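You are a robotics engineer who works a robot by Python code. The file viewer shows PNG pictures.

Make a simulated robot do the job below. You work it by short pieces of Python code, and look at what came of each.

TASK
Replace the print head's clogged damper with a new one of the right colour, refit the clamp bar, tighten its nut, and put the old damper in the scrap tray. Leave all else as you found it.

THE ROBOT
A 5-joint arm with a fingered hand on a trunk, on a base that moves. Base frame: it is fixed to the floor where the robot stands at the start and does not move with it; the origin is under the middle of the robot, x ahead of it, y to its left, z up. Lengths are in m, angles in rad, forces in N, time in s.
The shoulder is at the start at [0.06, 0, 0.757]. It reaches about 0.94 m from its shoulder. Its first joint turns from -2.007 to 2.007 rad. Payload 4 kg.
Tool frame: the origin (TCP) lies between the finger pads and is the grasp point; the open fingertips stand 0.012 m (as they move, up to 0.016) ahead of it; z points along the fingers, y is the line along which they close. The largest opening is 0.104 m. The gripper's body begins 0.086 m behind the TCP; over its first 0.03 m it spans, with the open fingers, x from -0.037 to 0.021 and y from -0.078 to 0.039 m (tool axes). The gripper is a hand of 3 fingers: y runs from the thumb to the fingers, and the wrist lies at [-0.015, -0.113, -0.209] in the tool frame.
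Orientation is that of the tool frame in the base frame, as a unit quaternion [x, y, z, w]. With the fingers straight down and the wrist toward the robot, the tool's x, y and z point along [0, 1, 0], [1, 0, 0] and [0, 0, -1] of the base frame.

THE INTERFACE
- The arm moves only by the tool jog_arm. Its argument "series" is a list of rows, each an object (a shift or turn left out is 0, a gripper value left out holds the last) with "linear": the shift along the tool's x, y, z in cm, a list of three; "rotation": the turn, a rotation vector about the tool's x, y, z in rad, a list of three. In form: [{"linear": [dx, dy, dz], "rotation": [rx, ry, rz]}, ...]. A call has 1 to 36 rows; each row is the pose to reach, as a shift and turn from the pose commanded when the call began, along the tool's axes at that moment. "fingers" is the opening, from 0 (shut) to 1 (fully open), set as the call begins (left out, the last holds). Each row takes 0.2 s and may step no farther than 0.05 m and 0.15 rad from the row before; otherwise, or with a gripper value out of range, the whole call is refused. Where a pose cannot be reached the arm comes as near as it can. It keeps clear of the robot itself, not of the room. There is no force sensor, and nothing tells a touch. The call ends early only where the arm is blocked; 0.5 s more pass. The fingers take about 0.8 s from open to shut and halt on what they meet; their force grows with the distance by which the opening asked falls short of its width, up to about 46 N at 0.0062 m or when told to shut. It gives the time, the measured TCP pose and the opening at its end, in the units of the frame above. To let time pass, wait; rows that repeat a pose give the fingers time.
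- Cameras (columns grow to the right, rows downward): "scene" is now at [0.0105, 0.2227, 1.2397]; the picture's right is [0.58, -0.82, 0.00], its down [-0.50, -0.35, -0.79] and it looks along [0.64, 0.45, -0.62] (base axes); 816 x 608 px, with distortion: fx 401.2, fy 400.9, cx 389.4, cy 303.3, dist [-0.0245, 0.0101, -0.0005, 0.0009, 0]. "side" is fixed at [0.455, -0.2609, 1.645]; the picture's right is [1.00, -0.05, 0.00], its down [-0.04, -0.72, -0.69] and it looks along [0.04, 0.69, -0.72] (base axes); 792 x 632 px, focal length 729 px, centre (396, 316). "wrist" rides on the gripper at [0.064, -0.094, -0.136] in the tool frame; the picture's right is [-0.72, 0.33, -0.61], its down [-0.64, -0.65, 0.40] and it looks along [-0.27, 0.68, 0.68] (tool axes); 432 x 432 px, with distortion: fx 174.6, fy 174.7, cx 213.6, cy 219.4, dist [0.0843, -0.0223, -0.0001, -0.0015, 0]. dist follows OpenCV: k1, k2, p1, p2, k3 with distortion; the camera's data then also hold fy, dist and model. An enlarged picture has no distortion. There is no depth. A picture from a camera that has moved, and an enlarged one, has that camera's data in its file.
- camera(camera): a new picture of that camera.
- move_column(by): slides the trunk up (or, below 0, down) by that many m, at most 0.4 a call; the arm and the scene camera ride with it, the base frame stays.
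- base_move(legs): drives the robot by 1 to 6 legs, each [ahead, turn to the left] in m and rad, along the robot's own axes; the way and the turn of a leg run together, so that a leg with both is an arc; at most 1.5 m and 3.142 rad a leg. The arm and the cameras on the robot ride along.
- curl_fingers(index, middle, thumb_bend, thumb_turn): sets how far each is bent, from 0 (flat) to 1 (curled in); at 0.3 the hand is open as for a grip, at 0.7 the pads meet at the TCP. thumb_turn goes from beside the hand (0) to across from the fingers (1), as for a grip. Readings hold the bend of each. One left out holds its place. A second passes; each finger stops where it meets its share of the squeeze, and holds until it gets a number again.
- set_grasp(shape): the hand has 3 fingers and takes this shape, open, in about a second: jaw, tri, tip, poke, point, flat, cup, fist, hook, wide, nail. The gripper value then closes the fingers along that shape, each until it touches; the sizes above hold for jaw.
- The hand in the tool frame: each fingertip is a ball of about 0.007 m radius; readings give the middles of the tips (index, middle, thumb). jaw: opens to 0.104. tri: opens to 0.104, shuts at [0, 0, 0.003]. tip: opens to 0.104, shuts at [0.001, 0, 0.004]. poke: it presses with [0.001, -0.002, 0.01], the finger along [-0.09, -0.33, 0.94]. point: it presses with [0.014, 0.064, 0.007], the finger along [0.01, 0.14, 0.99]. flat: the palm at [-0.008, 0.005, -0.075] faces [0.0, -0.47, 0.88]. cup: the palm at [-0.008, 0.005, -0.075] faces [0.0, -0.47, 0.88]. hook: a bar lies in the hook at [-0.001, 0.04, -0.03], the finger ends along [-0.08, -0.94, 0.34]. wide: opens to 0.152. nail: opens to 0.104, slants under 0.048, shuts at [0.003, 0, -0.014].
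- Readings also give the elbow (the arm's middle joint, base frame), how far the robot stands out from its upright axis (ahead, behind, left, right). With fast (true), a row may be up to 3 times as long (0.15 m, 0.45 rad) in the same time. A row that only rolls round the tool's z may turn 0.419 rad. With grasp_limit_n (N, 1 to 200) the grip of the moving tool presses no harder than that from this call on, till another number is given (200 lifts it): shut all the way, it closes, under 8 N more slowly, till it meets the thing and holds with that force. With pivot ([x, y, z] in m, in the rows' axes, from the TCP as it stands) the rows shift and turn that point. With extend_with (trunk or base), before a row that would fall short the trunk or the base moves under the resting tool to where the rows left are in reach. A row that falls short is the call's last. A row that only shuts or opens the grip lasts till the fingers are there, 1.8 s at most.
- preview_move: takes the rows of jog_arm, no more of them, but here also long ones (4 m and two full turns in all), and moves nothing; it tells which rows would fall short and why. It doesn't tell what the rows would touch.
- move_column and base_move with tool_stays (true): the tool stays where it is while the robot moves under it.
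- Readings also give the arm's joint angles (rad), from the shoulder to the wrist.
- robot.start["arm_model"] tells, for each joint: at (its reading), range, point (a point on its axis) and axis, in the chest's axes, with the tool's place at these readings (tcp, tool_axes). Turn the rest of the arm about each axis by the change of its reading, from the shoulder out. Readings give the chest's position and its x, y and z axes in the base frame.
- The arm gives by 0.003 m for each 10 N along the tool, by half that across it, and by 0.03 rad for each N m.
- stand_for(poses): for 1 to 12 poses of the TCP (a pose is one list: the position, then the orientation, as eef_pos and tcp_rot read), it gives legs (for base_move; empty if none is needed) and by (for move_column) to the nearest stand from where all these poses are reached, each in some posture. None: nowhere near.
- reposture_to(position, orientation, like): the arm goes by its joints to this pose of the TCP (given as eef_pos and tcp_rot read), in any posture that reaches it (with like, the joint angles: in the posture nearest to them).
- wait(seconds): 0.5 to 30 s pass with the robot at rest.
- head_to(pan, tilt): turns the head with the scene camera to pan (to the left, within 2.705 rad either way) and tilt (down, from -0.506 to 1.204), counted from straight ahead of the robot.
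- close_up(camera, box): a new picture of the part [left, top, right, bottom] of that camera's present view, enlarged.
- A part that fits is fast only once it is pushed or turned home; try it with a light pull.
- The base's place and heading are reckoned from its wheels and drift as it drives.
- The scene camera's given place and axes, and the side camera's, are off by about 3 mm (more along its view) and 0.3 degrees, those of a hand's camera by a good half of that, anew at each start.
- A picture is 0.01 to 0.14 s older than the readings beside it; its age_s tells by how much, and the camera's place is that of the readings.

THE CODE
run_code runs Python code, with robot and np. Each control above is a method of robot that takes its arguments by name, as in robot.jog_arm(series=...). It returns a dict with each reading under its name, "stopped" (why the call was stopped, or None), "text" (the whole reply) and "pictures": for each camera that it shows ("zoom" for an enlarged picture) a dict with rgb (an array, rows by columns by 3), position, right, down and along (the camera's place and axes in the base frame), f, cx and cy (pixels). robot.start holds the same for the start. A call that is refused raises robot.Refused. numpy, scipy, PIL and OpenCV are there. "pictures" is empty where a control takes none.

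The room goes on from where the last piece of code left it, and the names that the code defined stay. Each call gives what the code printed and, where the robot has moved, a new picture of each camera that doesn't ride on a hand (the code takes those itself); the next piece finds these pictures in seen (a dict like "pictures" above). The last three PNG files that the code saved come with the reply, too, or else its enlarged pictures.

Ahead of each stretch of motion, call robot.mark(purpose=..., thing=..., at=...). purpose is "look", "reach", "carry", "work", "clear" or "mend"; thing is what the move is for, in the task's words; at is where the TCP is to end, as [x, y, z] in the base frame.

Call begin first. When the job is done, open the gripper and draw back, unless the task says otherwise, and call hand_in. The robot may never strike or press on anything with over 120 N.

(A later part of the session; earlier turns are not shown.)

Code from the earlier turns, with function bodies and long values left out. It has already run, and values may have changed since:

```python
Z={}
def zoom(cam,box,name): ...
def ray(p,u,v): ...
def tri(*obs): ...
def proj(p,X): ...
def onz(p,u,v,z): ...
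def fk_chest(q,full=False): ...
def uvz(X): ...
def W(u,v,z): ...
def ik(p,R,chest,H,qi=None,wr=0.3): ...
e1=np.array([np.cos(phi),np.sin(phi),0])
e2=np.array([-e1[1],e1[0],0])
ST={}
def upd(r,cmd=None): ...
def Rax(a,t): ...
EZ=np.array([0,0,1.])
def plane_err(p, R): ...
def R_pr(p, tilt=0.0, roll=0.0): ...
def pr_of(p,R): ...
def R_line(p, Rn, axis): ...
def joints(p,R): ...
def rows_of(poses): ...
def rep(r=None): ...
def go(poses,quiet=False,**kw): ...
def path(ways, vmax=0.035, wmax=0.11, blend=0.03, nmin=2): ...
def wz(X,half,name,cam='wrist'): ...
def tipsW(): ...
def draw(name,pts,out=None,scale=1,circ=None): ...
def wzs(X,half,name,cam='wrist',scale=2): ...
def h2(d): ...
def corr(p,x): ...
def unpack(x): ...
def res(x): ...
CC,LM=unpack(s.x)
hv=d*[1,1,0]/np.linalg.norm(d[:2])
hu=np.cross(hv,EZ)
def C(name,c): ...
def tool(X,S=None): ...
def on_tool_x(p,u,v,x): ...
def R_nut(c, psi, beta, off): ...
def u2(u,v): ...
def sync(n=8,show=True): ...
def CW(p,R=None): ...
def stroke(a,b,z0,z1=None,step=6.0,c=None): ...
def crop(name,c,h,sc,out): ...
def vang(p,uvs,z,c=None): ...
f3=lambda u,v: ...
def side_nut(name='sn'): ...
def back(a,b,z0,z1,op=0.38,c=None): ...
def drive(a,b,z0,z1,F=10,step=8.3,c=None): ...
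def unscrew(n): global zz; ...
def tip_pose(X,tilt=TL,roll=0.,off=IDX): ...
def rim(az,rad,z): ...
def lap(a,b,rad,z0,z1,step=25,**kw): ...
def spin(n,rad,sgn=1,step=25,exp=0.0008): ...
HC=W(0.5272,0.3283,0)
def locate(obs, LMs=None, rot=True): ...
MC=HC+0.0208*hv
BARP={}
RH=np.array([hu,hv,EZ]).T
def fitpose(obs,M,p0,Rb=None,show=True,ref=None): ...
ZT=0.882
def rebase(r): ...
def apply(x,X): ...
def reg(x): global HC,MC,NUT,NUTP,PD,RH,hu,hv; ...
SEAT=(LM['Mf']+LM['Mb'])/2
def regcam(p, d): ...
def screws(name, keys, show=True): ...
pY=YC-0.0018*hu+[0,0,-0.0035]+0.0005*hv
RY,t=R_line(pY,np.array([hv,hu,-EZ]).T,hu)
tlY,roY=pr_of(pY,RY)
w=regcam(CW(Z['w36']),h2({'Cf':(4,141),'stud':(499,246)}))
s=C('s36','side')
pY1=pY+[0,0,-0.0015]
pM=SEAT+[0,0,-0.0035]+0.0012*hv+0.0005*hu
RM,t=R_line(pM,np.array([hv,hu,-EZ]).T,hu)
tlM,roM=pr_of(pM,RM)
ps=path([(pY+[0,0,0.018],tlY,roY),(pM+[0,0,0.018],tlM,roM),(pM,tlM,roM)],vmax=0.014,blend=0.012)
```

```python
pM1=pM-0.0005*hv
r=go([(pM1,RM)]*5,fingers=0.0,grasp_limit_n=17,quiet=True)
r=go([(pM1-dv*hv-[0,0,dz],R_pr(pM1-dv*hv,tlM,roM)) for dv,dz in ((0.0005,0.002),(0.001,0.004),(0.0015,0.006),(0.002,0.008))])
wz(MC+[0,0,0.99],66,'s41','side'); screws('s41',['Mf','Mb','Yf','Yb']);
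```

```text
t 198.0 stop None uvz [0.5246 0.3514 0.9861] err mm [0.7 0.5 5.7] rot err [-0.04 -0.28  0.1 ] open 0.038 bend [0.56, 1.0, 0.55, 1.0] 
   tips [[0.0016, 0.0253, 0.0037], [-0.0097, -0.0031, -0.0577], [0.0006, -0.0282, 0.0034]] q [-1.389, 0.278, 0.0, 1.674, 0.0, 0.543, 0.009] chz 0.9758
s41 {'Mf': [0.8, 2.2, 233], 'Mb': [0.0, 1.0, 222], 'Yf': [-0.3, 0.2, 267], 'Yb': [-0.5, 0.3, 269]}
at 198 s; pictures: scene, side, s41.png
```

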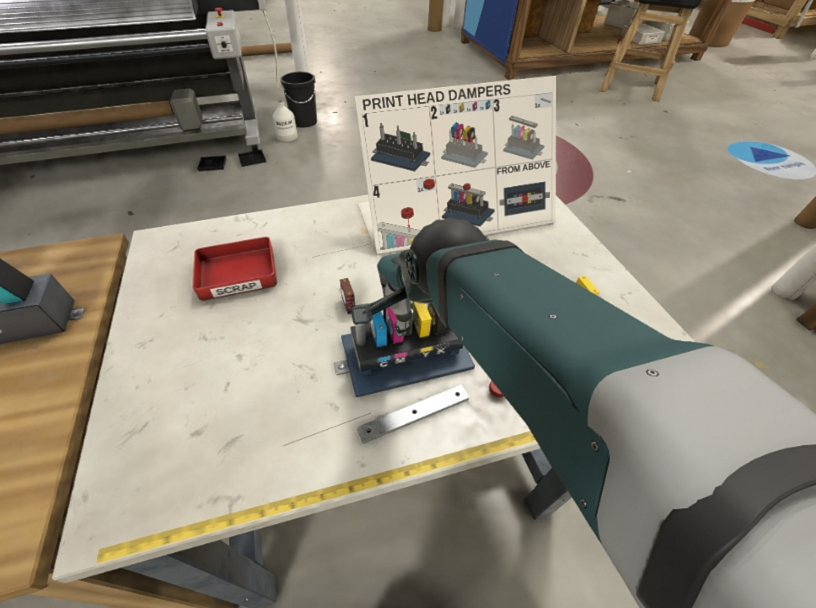

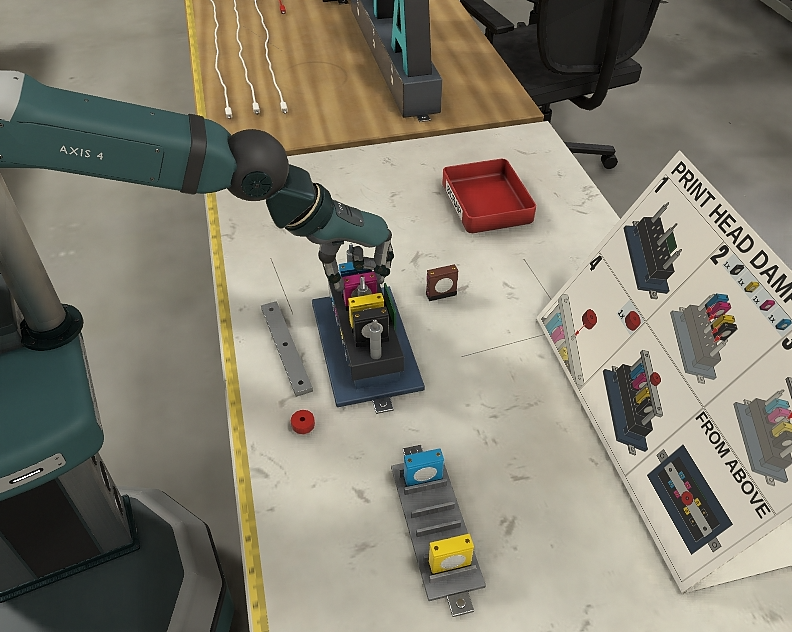

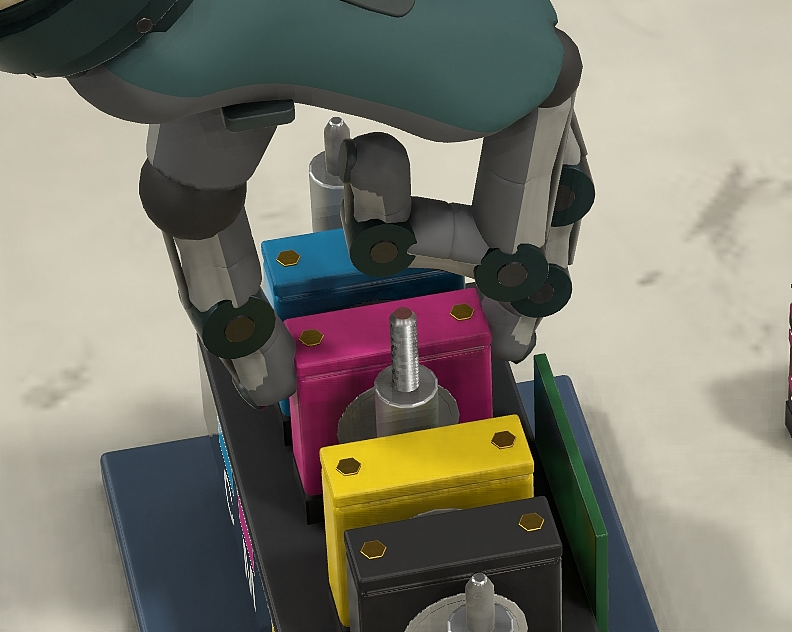

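```python
r=go([(pM1-0.0013*hv-[0,0,0.005],RM),(pM1-0.0011*hv-[0,0,0.0025],RM)],quiet=True)
robot.mark(purpose='clear',thing='new magenta damper',at=(pM+[0,0,0.04]).tolist())
r=go([(ST['cp'],ST['cR'])]*2,fingers=0.6,quiet=True)
pH=HC+[0,0,1.003]; RHd,t=R_line(pH,Rax(hv,np.radians(-0.8))@np.array([hv,hu,-EZ]).T,hu); tlB,roB=pr_of(pH,RHd); print(np.degrees([t,tlB,roB]))
BC=(BARP['C']+BARP['K']+BARP['m'])/3; print(uvz(BC))
pb=BC*[1,1,0]+[0,0,ZT+0.0112]
robot.mark(purpose='reach',thing='clamp bar',at=pb.tolist())
ps=path([(pM+[0,0,0.045],tlM,roM),(pb*[1,1,0]-0.012*e1+[0,0,1.035],tlB,roB),(pb-0.012*e1+[0,0,0.075],tlB,roB)],vmax=0.03,blend=0.035)
r=go(ps,fingers=0.6)
wz(MC+[0,0,0.99],66,'s42','side'); screws('s42',['Cf','Cb','Mf','Mb','Yf','Yb','Kf','Kb'])
wzs(BC,90,'w42'); wz(MC+[0,0,0.97],68,'c42','scene');
```

```text
[-1.1757 -0.8155 -1.9177]
[0.4147 0.3515 0.8909]
t 202.3 stop None uvz [0.4042 0.3526 0.97  ] err mm [1.5 1.2 1.8] rot err [ 0.19  0.02 -0.27] open 0.0644 bend [0.45, 0.93, 0.45, 1.0] 
   tips [[-0.0003, 0.0381, 0.0036], [-0.0096, -0.0037, -0.0482], [-0.0008, -0.0386, 0.0032]] q [-1.395, -0.051, 0.0, 2.129, 0.0, 0.405, -0.028] chz 0.9755
s42 {'Cf': [0.5, -0.5, 206], 'Cb': [-0.5, -1.0, 202], 'Mf': [0.5, 1.2, 220], 'Mb': [-0.1, 0.7, 215], 'Yf': [-0.3, 0.2, 267], 'Yb': [-0.5, 0.5, 257], 'Kf': [-0.2, -1.3, 271], 'Kb': [-0.4, -1.2, 265]}
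at 202 s; pictures: scene, side, s42.png, w42.png, c42.png
```

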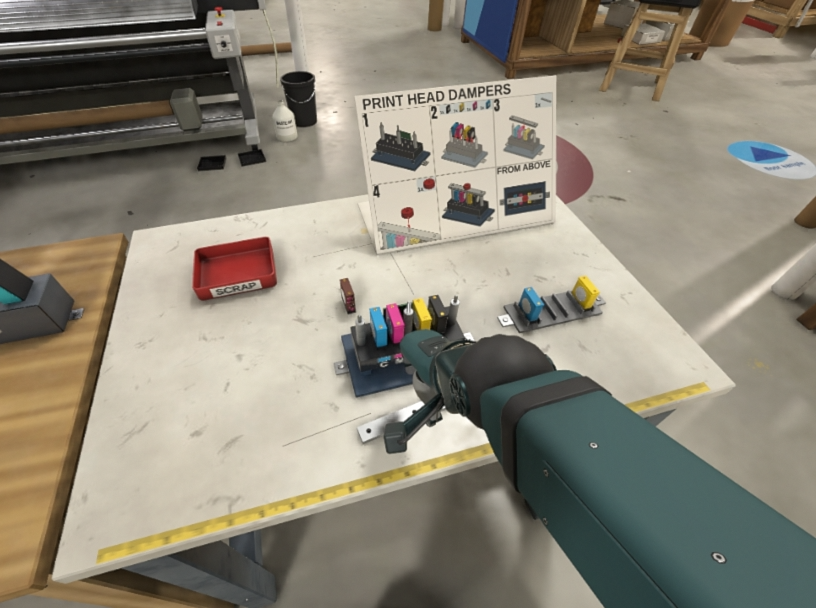

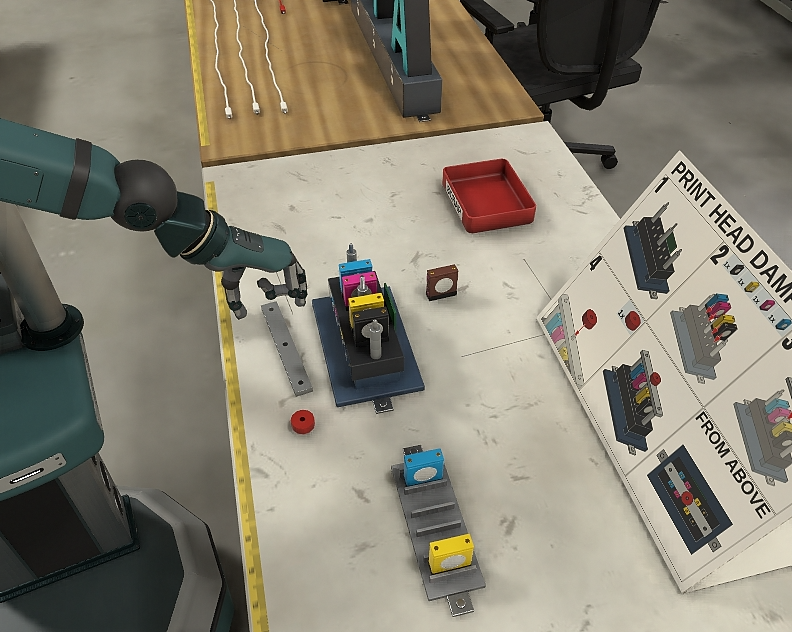

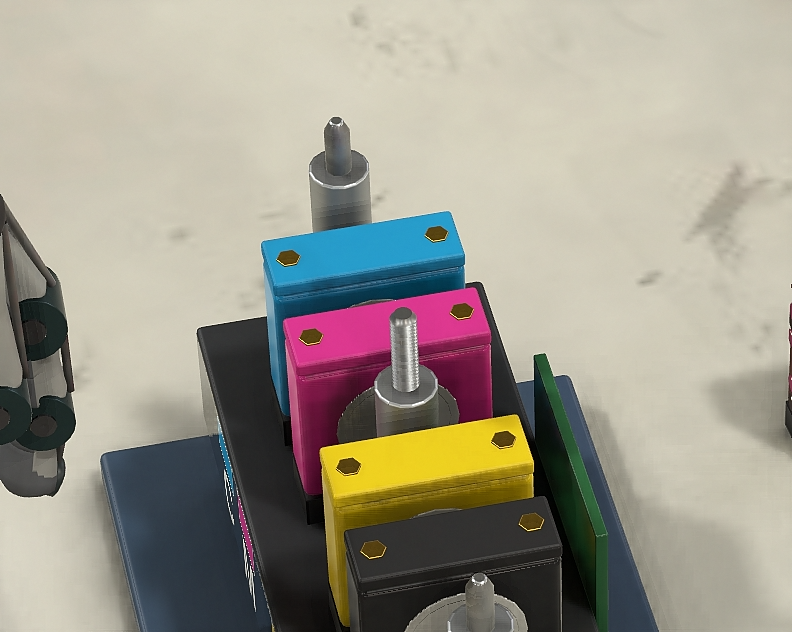

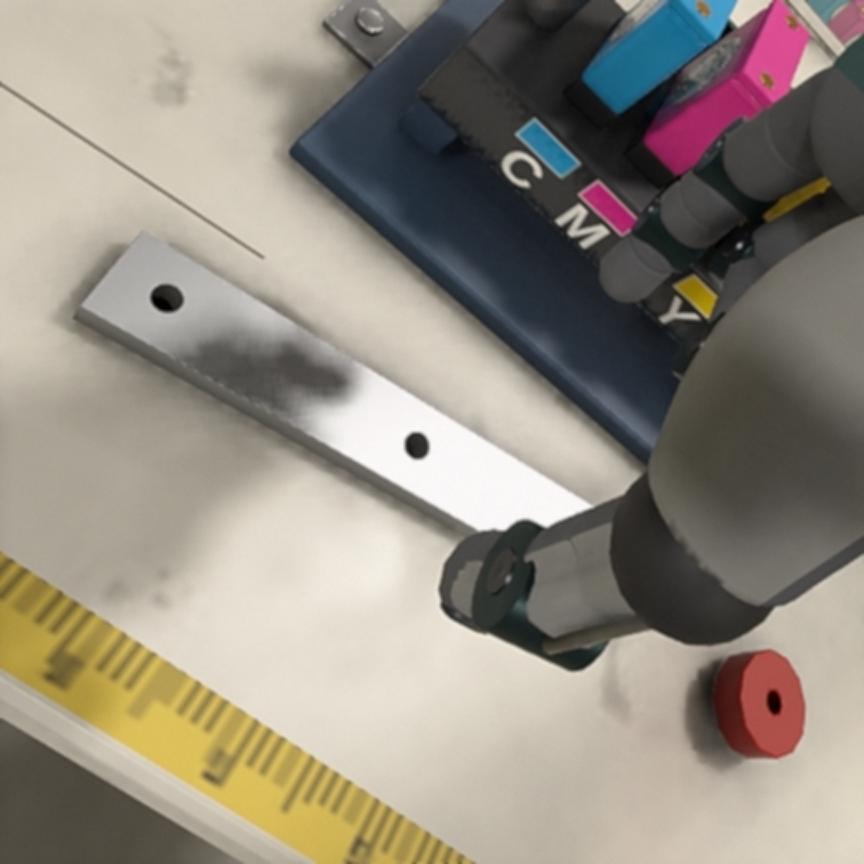

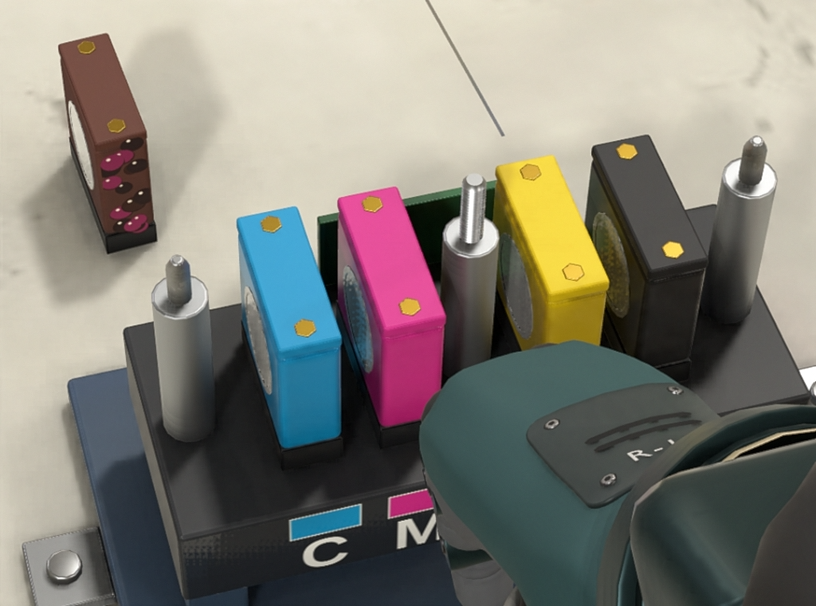

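```python
w=CW(Z['w42'])
print((1000*uvz(onz(w,*u2(416,445),0.8909)-BARP['m'])).round(1),(1000*uvz(onz(w,*u2(167,297),0.8909)-BARP['C'])).round(1))
r=robot.set_grasp(shape='jaw'); upd(r)
Rb=R_pr(pb,tlB,roB)
ps=[(p,R_pr(p,tlB,roB)) for p in [pb-du*e1+[0,0,dz] for du,dz in ((0.012,0.07),(0.010,0.056),(0.005,0.038),(0.001,0.02),(0,0.008),(0,0.002),(0,0.0))]]
r=go(ps,fingers=0.38,grasp_limit_n=200)
print([uvz(t-BC*[1,1,0]) for t in tipsW()])
wzs(BC,90,'w43'); wz(BC,80,'s43','side');
```

```text
[-1.4  1.7 -0.2] [-0.9  1.4  0.2]
t 205.1 stop None uvz [0.4156 0.351  0.8923] err mm [ 0.9 -0.4 -0.9] rot err [ 0.19  0.02 -0.26] open 0.0386 bend [0.54, 0.55, 0.55, 1.0] 
   tips [[0.0056, 0.0285, 0.0047], [-0.0108, 0.0268, 0.0039], [0.0003, -0.0292, 0.0032]] q [-1.393, 0.099, 0.0, 2.201, 0.0, 0.182, -0.03] chz 0.9755
[array([0.0293, 0.0059, 0.8879]), array([ 0.028 , -0.0105,  0.889 ]), array([-0.0283, -0.001 ,  0.8887])]
at 205 s; pictures: scene, side, w43.png, s43.png
```

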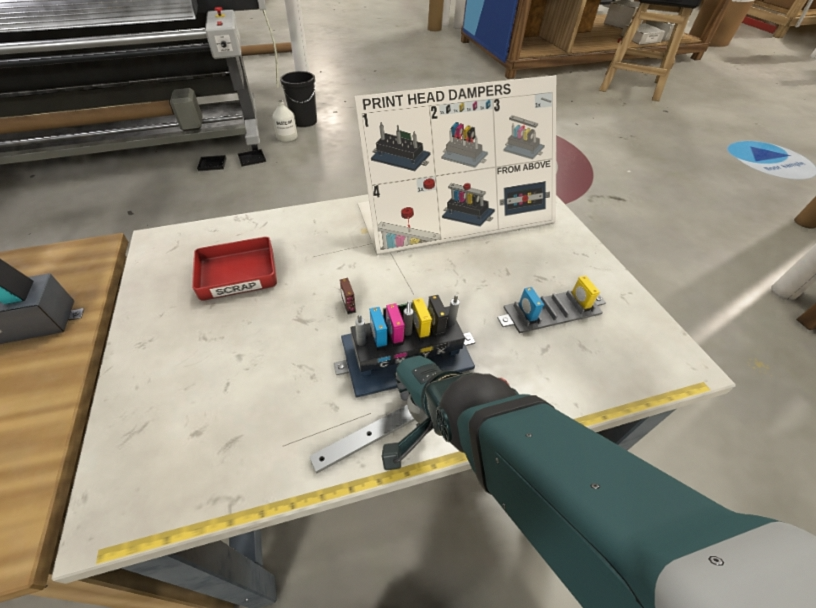

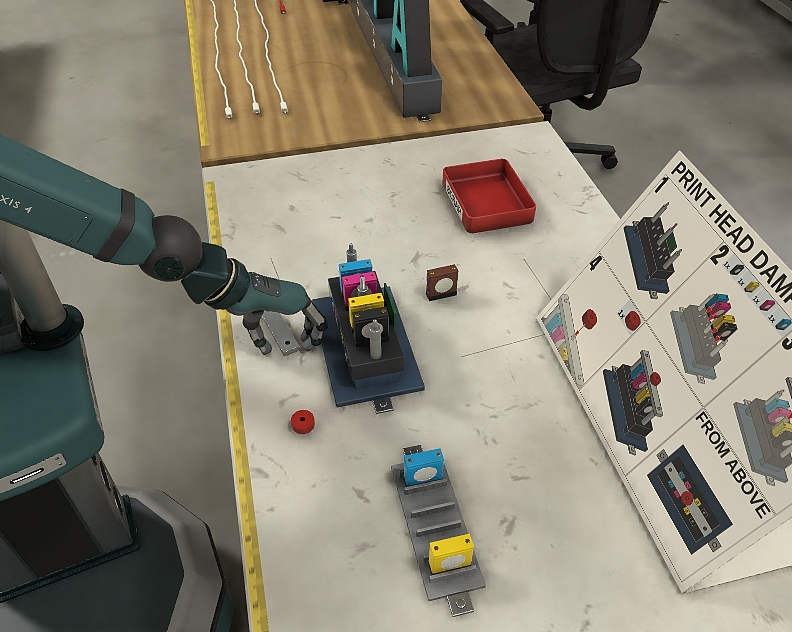

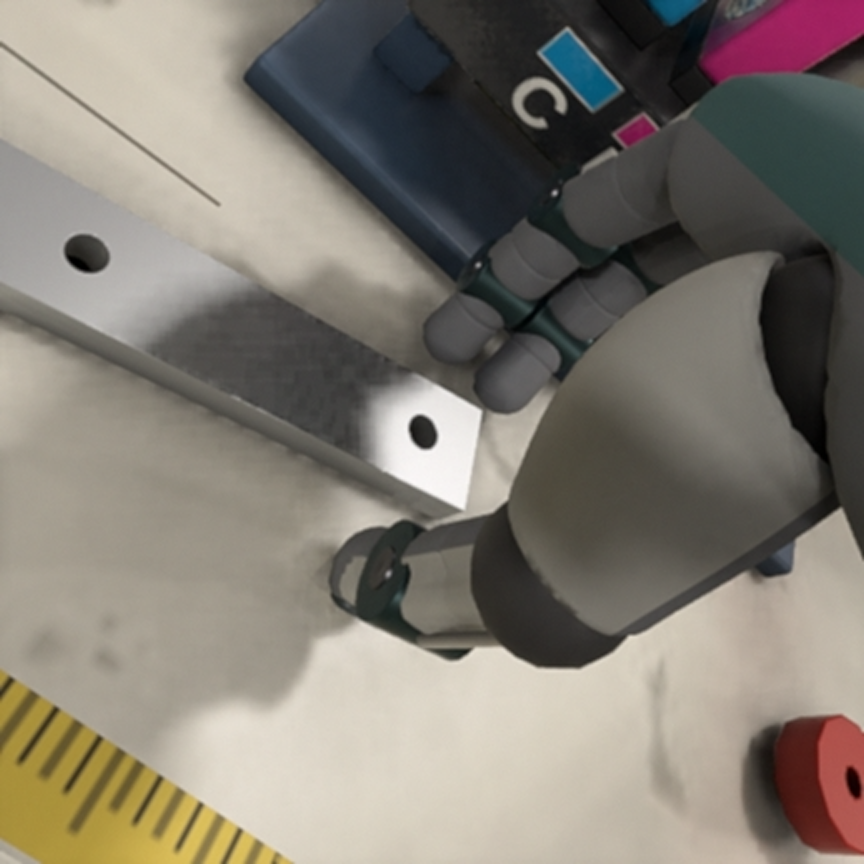

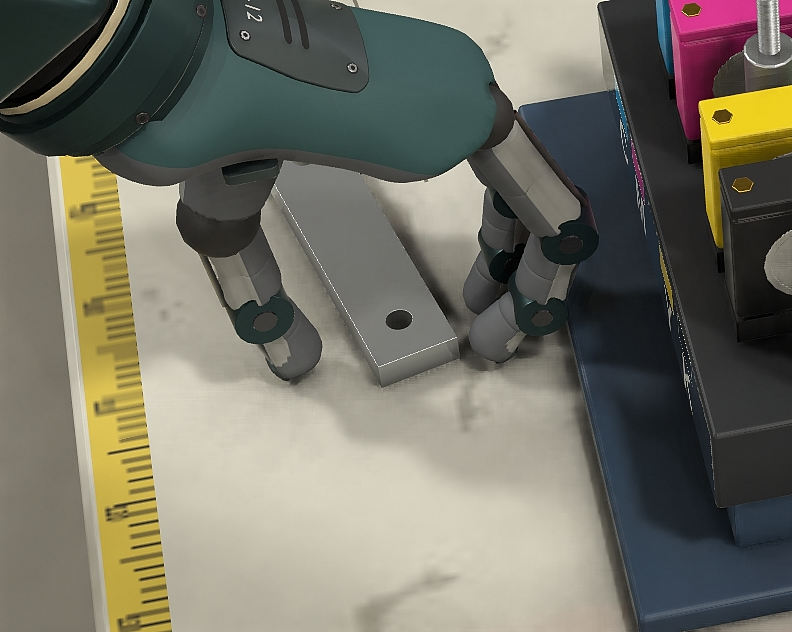

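```python
wz(W(0.40,0.42,0.89),80,'c43','scene'); wz(MC+[0,0,0.99],66,'s43b','side'); screws('s43b',['Cf','Cb','Mf','Mb','Yf','Yb','Kf','Kb'])
w=CW(Z['w43']); s=C('s43','side')
print(uvz(onz(s,399,319.5,0.8909)),uvz(onz(w,*u2(423,431),0.8909)),uvz(onz(w,*u2(87,253),0.8909)))
print(ST['r']['text'])
```

```text
s43b {'Cf': [0.5, -0.5, 206], 'Cb': [-0.5, -1.0, 202], 'Mf': [0.5, 1.3, 219], 'Mb': [-0.1, 0.7, 214], 'Yf': [-0.3, 0.2, 266], 'Yb': [-0.5, 0.5, 257], 'Kf': [-0.2, -1.3, 271], 'Kb': [-0.4, -1.3, 265]}
[0.4184 0.3534 0.8909] [0.4162 0.3542 0.8909] [0.3985 0.4246 0.8909]
time_s: 205.1
eef_pos: [0.3417, 0.4233, 0.8923]
tcp_rot: [0.626, 0.78, 0.0, 0.011]
opening: 0.0386
shape: jaw
bend: [0.54, 0.55, 0.55, 1.0]
fingertips: [[0.0056, 0.0285, 0.0047], [-0.0108, 0.0268, 0.0039], [0.0003, -0.0292, 0.0032]]
joint angles: [-1.393, 0.099, 0.0, 2.201, 0.0, 0.182, -0.03]
elbow: [-0.0503, 0.3316, 1.3079]
joints allow a turn about the tool's z of: [0.0, 0.0]
trunk travel left (down, up): [-0.489, 0.501]
robot x, y, heading: [-0.1431, 0.3744, -1.201]
stands out: [0.286, 0.286, 0.533, 0.326]
chest position: [-0.1448, 0.3732, 0.9755]
chest axes: [[0.3646, -0.9312, 0.0], [0.9312, 0.3646, -0.0001], [0.0001, 0.0001, 1.0]]
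head pan, tilt: [1.119, 0.848]
at 205 s; pictures: c43.png, s43b.png
```

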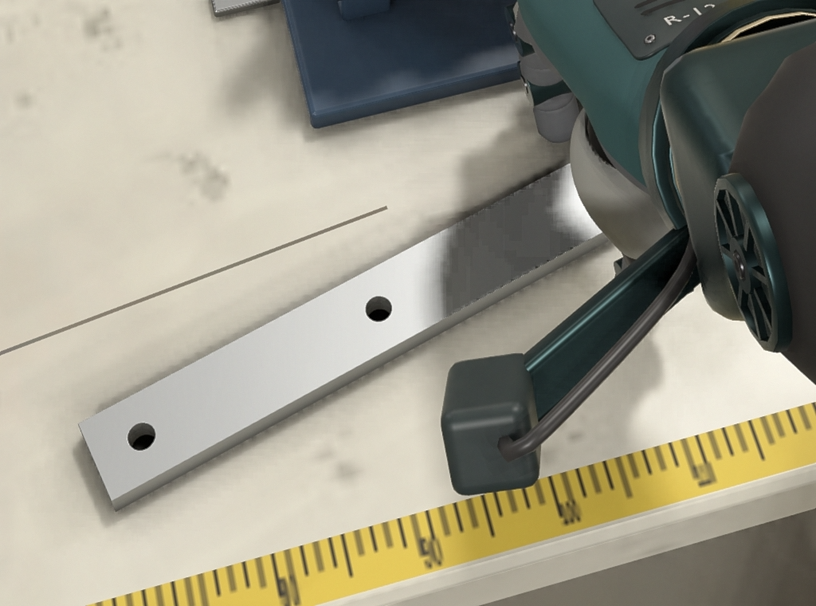

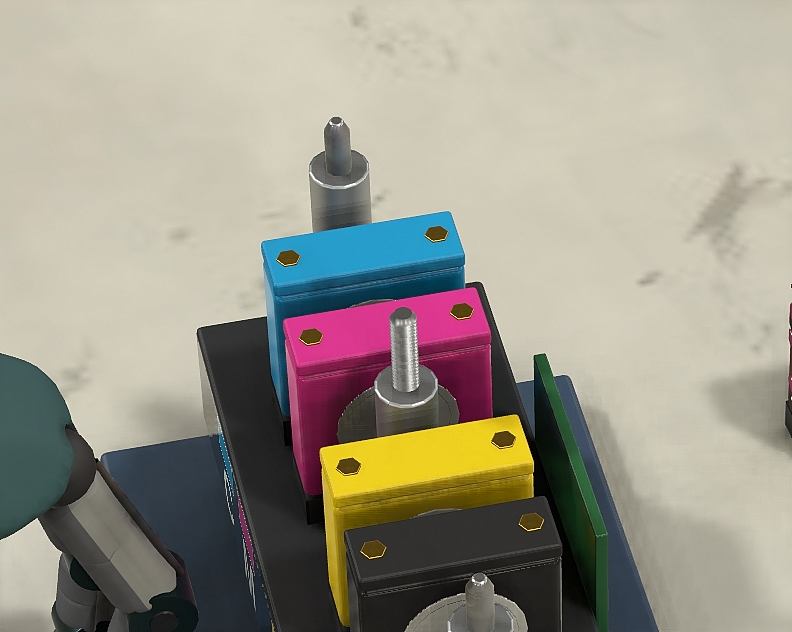

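```python
c=C('c43','scB'); Xm=onz(c,378.5,309,0.8909); Xc=onz(c,141.5,436,0.8909); print(uvz(Xm),uvz(Xc))
Xk=onz(s,399,319.5,0.8909); d=uvz(Xc-Xk); yawb=np.degrees(np.arctan2(-d[0],d[1]))
BC=(Xm+onz(w,*u2(87,253),0.8909)+(Xc+Xk)/2)/3; print(uvz(BC),yawb)
pb0=ST['cp'].copy(); pb=BC*[1,1,0]+[0,0,ZT+0.0112]; Rb=R_pr(pb,tlB,roB); print('hand yaw',np.degrees(np.arctan2(Rb[:,1]@e2,Rb[:,1]@e1)),joints(pb,Rb))
robot.mark(purpose='mend',thing='clamp bar: reach its new place',at=pb.tolist())
ps=path([(pb0+[0,0,0.018],tlB,roB),(pb+[0,0,0.02],tlB,roB),(pb+[0,0,0.002],tlB,roB)],vmax=0.016,blend=0.012)+[(pb,Rb)]
t=robot.preview_move(series=rows_of(ps))['text']; print(t)
if t.startswith('every'):
    r=go(ps); print([uvz(t-BC*[1,1,0]) for t in tipsW()])
    wzs(BC,90,'w44'); wz(BC,80,'s44','side');
```

```text
[0.4003 0.4248 0.8909] [0.3824 0.496  0.8909]
[0.3997 0.4247 0.8909] 14.1597385554634
hand yaw 10.880851321670525 (array([-88.9,   4.6, 127.4,  10.1,  -1.9]), np.float64(0.0))
every row is in reach
fingertips at the last pose, as now bent (base frame): [[0.336, 0.508, 0.89], [0.342, 0.492, 0.89], [0.286, 0.481, 0.89]]
t 207.4 stop None uvz [0.3996 0.4246 0.8933] err mm [-0.1 -0.1  0.1] rot err [-0.05 -0.05  0.08] open 0.04 bend [0.54, 0.55, 0.54, 1.0] 
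   tips [[0.006, 0.0274, 0.004], [-0.0108, 0.0268, 0.0039], [0.0003, -0.028, 0.0027]] q [-1.55, 0.08, 0.0, 2.224, 0.0, 0.178, -0.037] chz 0.9755
[array([0.0257, 0.0109, 0.8896]), array([ 0.0283, -0.0057,  0.89  ]), array([-0.0276, -0.0052,  0.8902])]
at 207 s; pictures: scene, side, w44.png, s44.png
```

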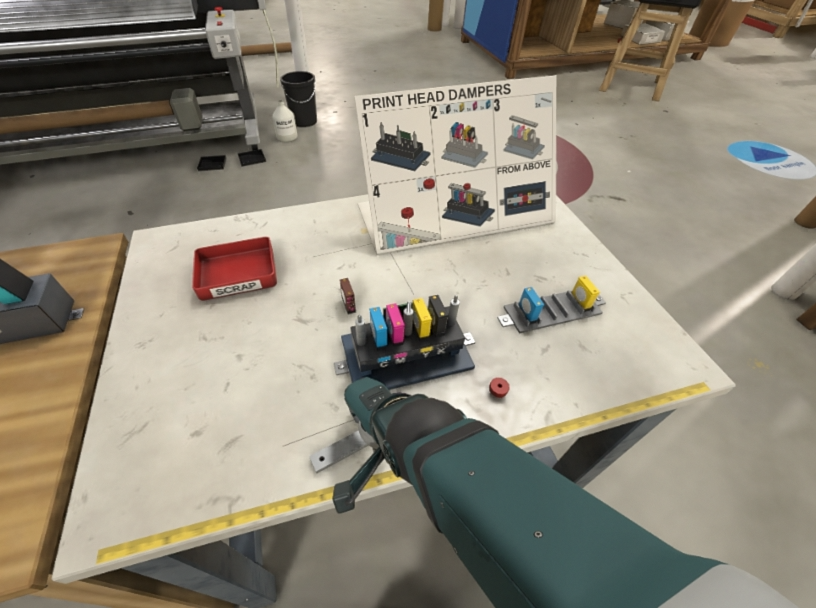

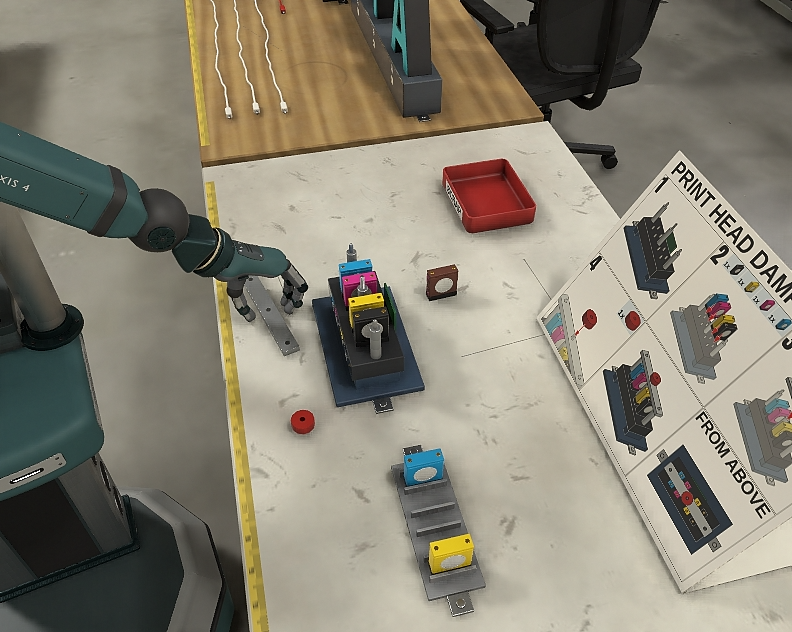

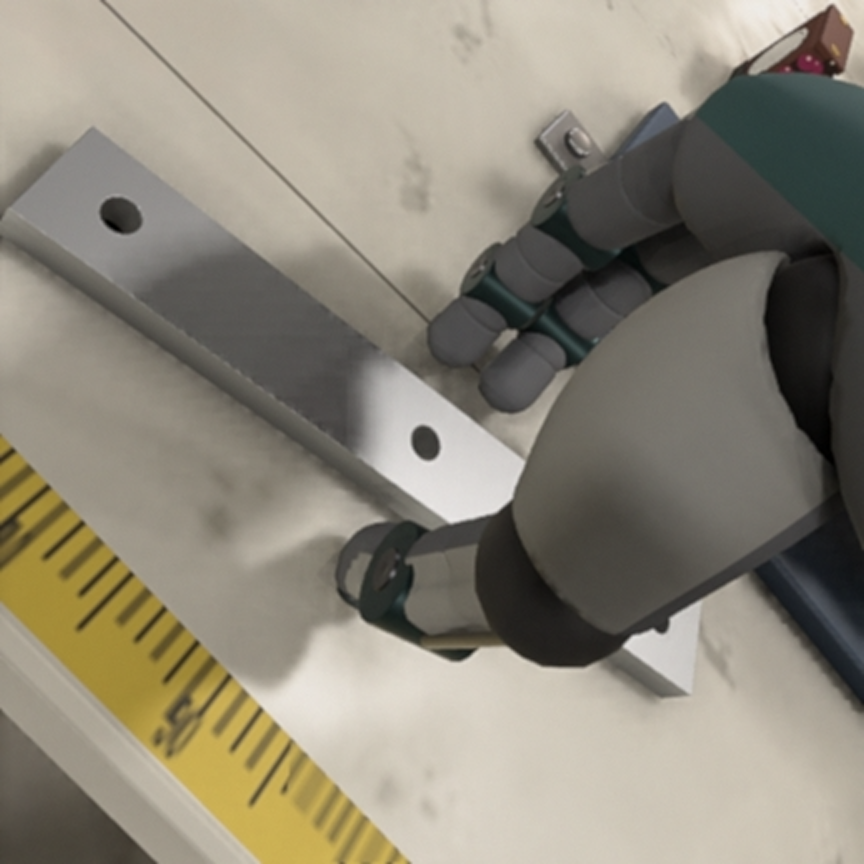

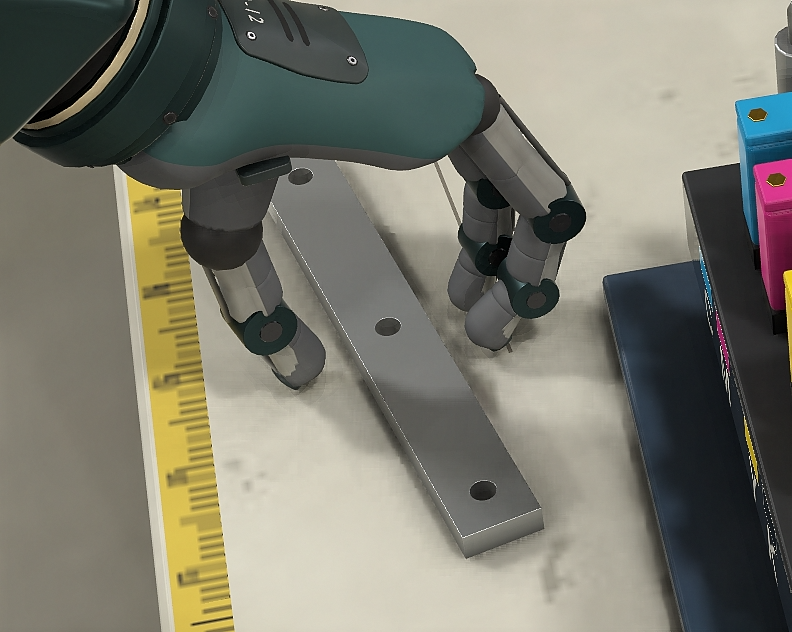

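```python
w=CW(Z['w44']); s=C('s44','side')
for a,b in [((121,215),(300.5,176)),((426,442),(387.5,326.5))]:
    X,e=tri((w,*u2(*a)),(s,*b)); print(uvz(X),e,tool(X))
pb1=pb-[0,0,0.002]
r=go([(pb1,Rb)]*2)
print([uvz(t-BC*[1,1,0]) for t in tipsW()])
```

```text
[0.3823 0.497  0.8895] [0.0002, 0.0002] [ 0.0745 -0.0033  0.0022]
[0.4001 0.425  0.8902] [0.0003, 0.0003] [0.0004 0.0005 0.0031]
t 207.9 stop None uvz [0.4008 0.4244 0.8933] err mm [ 1.  -0.3  2.1] rot err [-0.05 -0.05  0.08] open 0.0401 bend [0.54, 0.55, 0.54, 1.0] 
   tips [[0.006, 0.0274, 0.004], [-0.0108, 0.0268, 0.0039], [0.0003, -0.028, 0.0027]] q [-1.55, 0.082, 0.0, 2.224, 0.0, 0.176, -0.037] chz 0.9756
[array([0.0269, 0.0107, 0.8896]), array([ 0.0295, -0.0059,  0.89  ]), array([-0.0264, -0.0054,  0.8902])]
at 208 s; pictures: scene, side
```

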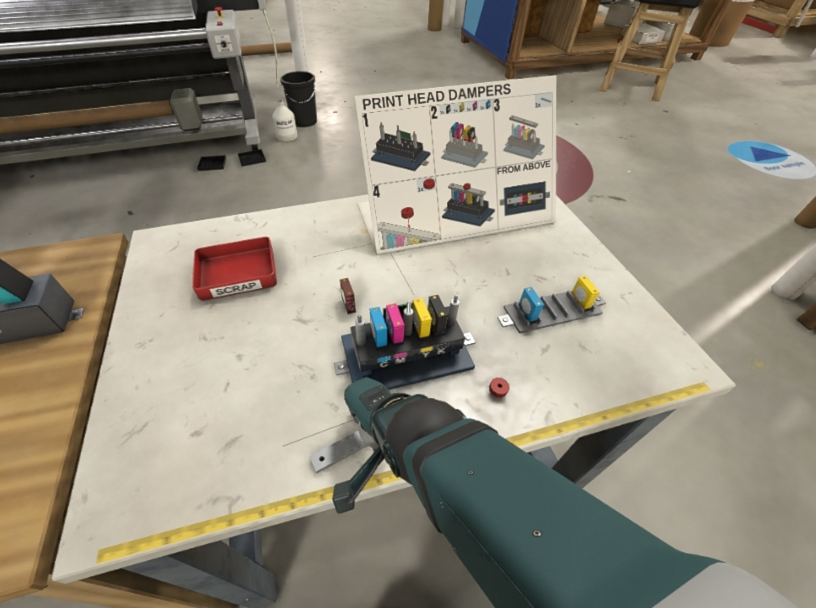

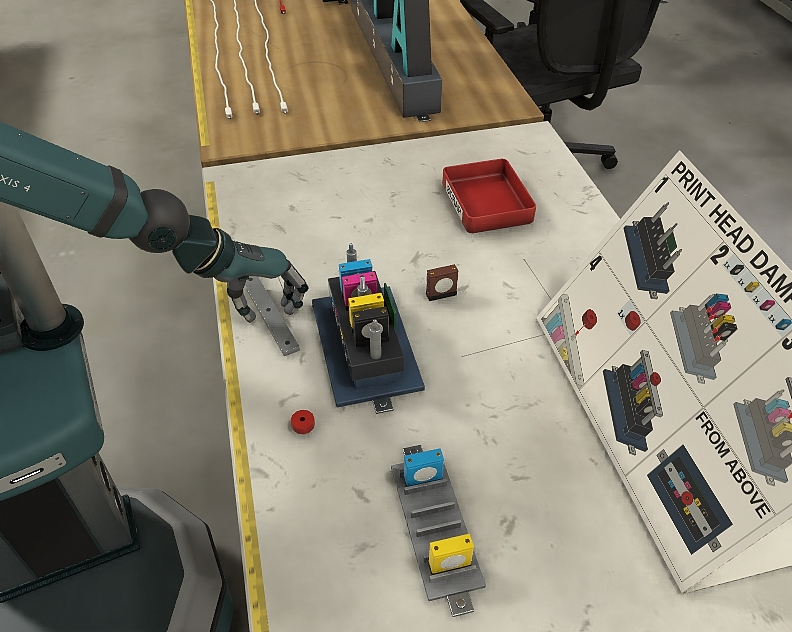

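```python
pb1=pb-[0,0,0.0015]
r=go([(pb1,Rb)]*4,fingers=0.185,grasp_limit_n=25)
print([uvz(t-BC*[1,1,0]) for t in tipsW()])
wzs(BC,90,'w45'); wz(BC,80,'s45','side');
```

```text
t 209.8 stop None uvz [0.4009 0.4244 0.8935] err mm [ 1.1 -0.3  1.8] rot err [-0.05 -0.05  0.08] open 0.0201 bend [0.63, 0.62, 0.62, 1.0] 
   tips [[0.0059, 0.0163, 0.0039], [-0.0106, 0.0175, 0.0041], [-0.0005, -0.0178, 0.003]] q [-1.55, 0.082, 0.0, 2.224, 0.0, 0.176, -0.037] chz 0.9756
[array([0.0161, 0.0085, 0.8897]), array([ 0.0204, -0.0075,  0.8899]), array([-0.0162, -0.0043,  0.8903])]
at 210 s; pictures: scene, side, w45.png, s45.png
```

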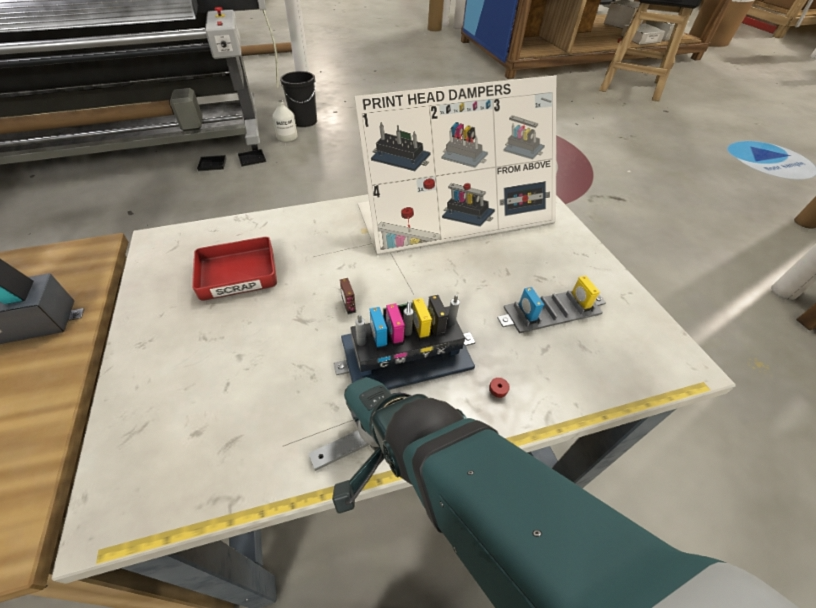

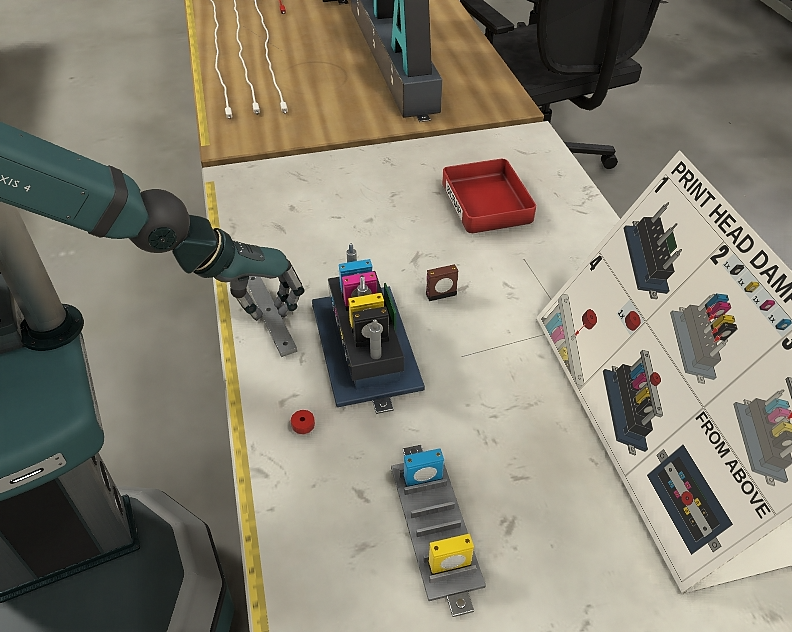

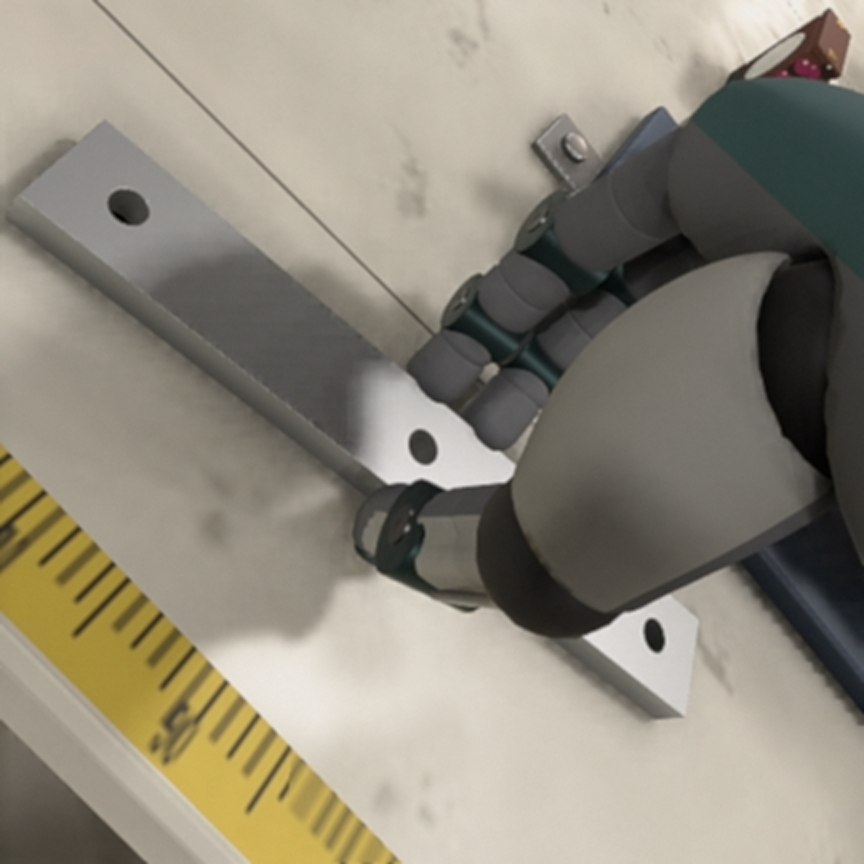

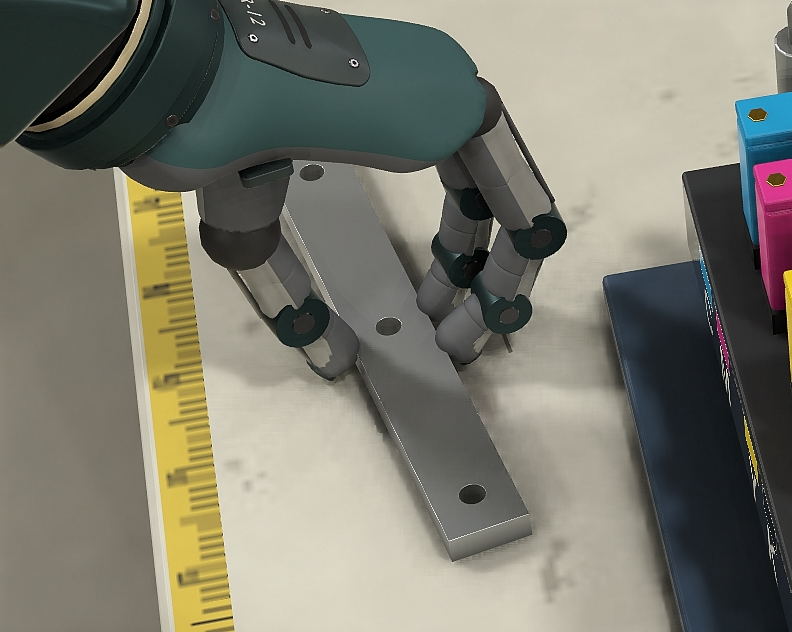

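```python
robot.mark(purpose='carry',thing='clamp bar',at=(HC+[0,0,1.004]).tolist())
r=go([(pb+[0,0,dz],Rb) for dz in (0.001,0.004,0.008,0.012)])
wzs(BC,90,'w46'); wz(BC,80,'s46','side');
```

```text
t 211.1 stop None uvz [0.3997 0.4241 0.9057] err mm [-0.  -0.6  0.5] rot err [ 0.03 -0.13  0.09] open 0.0169 bend [0.65, 0.65, 0.64, 1.0] 
   tips [[0.0063, 0.0141, 0.0027], [-0.0116, 0.0132, 0.0029], [-0.0008, -0.0134, 0.0016]] q [-1.55, 0.056, 0.0, 2.21, 0.0, 0.215, -0.037] chz 0.9756
at 211 s; pictures: scene, side, w46.png, s46.png
```

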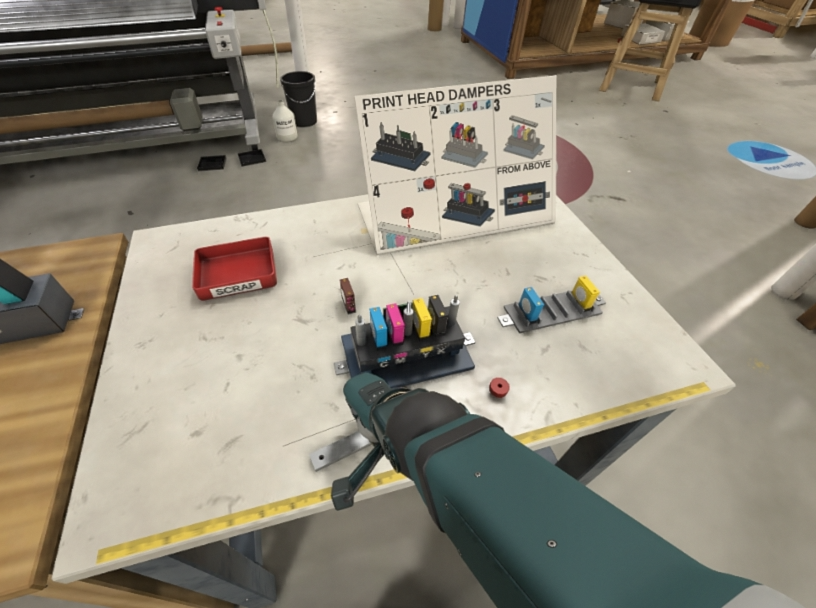

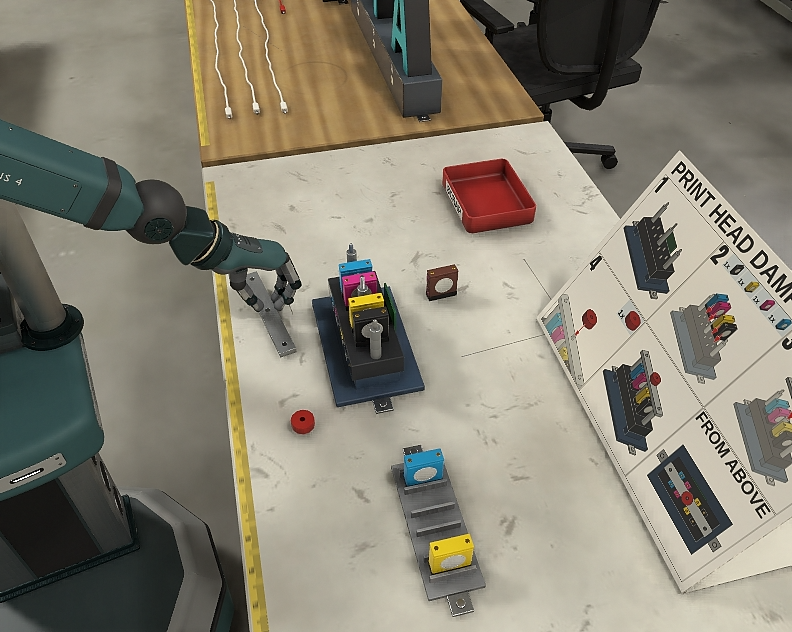

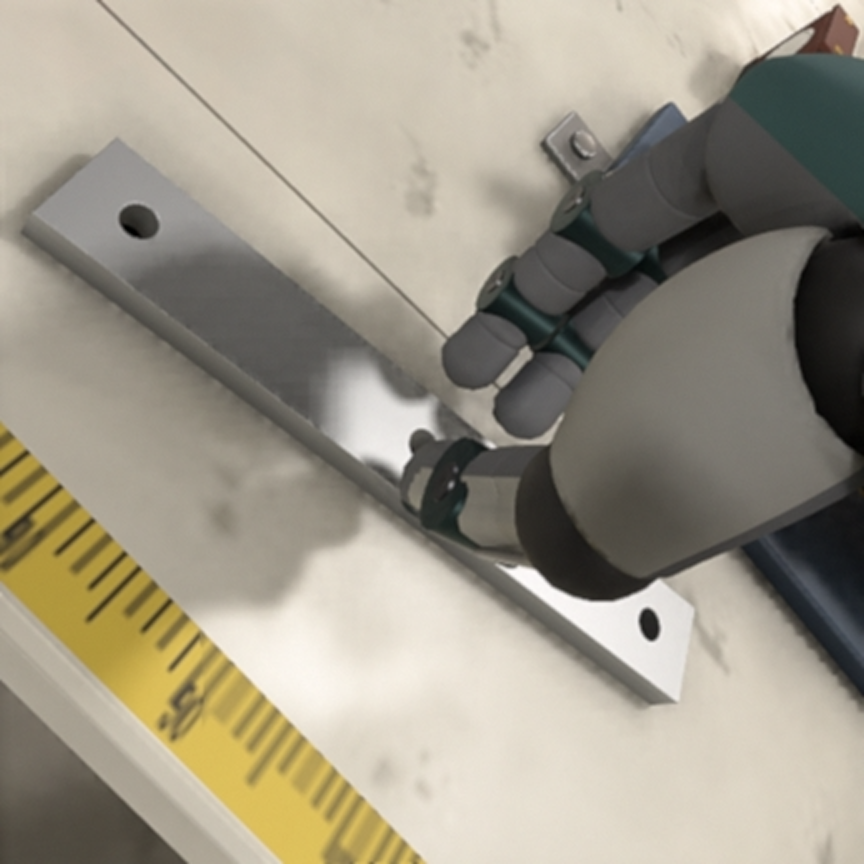

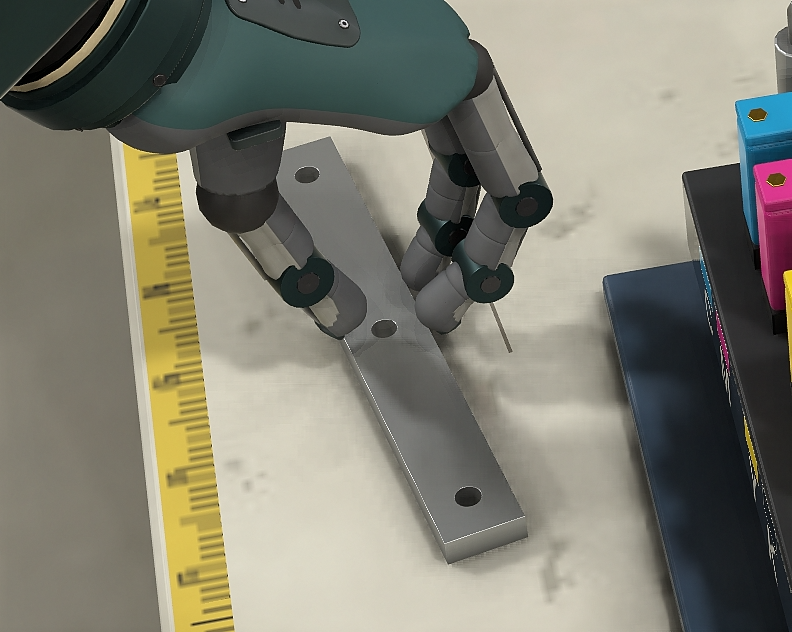

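```python
robot.mark(purpose='mend',thing='clamp bar: grip anew with the nails',at=pb.tolist())
r=go([(pb+[0,0,dz],Rb) for dz in (0.018,0.024)],quiet=True)
r=robot.set_grasp(shape='nail'); upd(r); rep()
r=go([(pb+[0,0,0.024],Rb)]*4,fingers=0.225,grasp_limit_n=200); STn=dict(ST)
wzs(ST['p'],50,'w47'); wz(ST['p'],66,'s47','side');
```

```text
t 212.9 stop None uvz [0.3991 0.4251 0.9173] err mm [-0.6  0.4  0.1] rot err [-0.05 -0.05  0.08] open 0.0904 bend [0.32, 0.91, 0.35, 0.98] 
   tips [[-0.0002, 0.0576, 0.0019], [-0.0092, -0.0042, -0.0422], [0.0001, -0.0577, 0.0022]] q [-1.55, 0.037, 0.0, 2.194, 0.0, 0.251, -0.037] chz 0.9755
t 215.4 stop None uvz [0.399  0.4251 0.9173] err mm [-0.7  0.4  0.1] rot err [-0.05 -0.04  0.24] open 0.023 bend [0.71, 0.93, 0.5, 1.0] 
   tips [[0.0016, 0.0196, -0.0128], [-0.0087, -0.004, -0.047], [0.0018, -0.0182, -0.0148]] q [-1.55, 0.037, 0.0, 2.194, 0.0, 0.251, -0.037] chz 0.9755
at 215 s; pictures: scene, side, w47.png, s47.png
```

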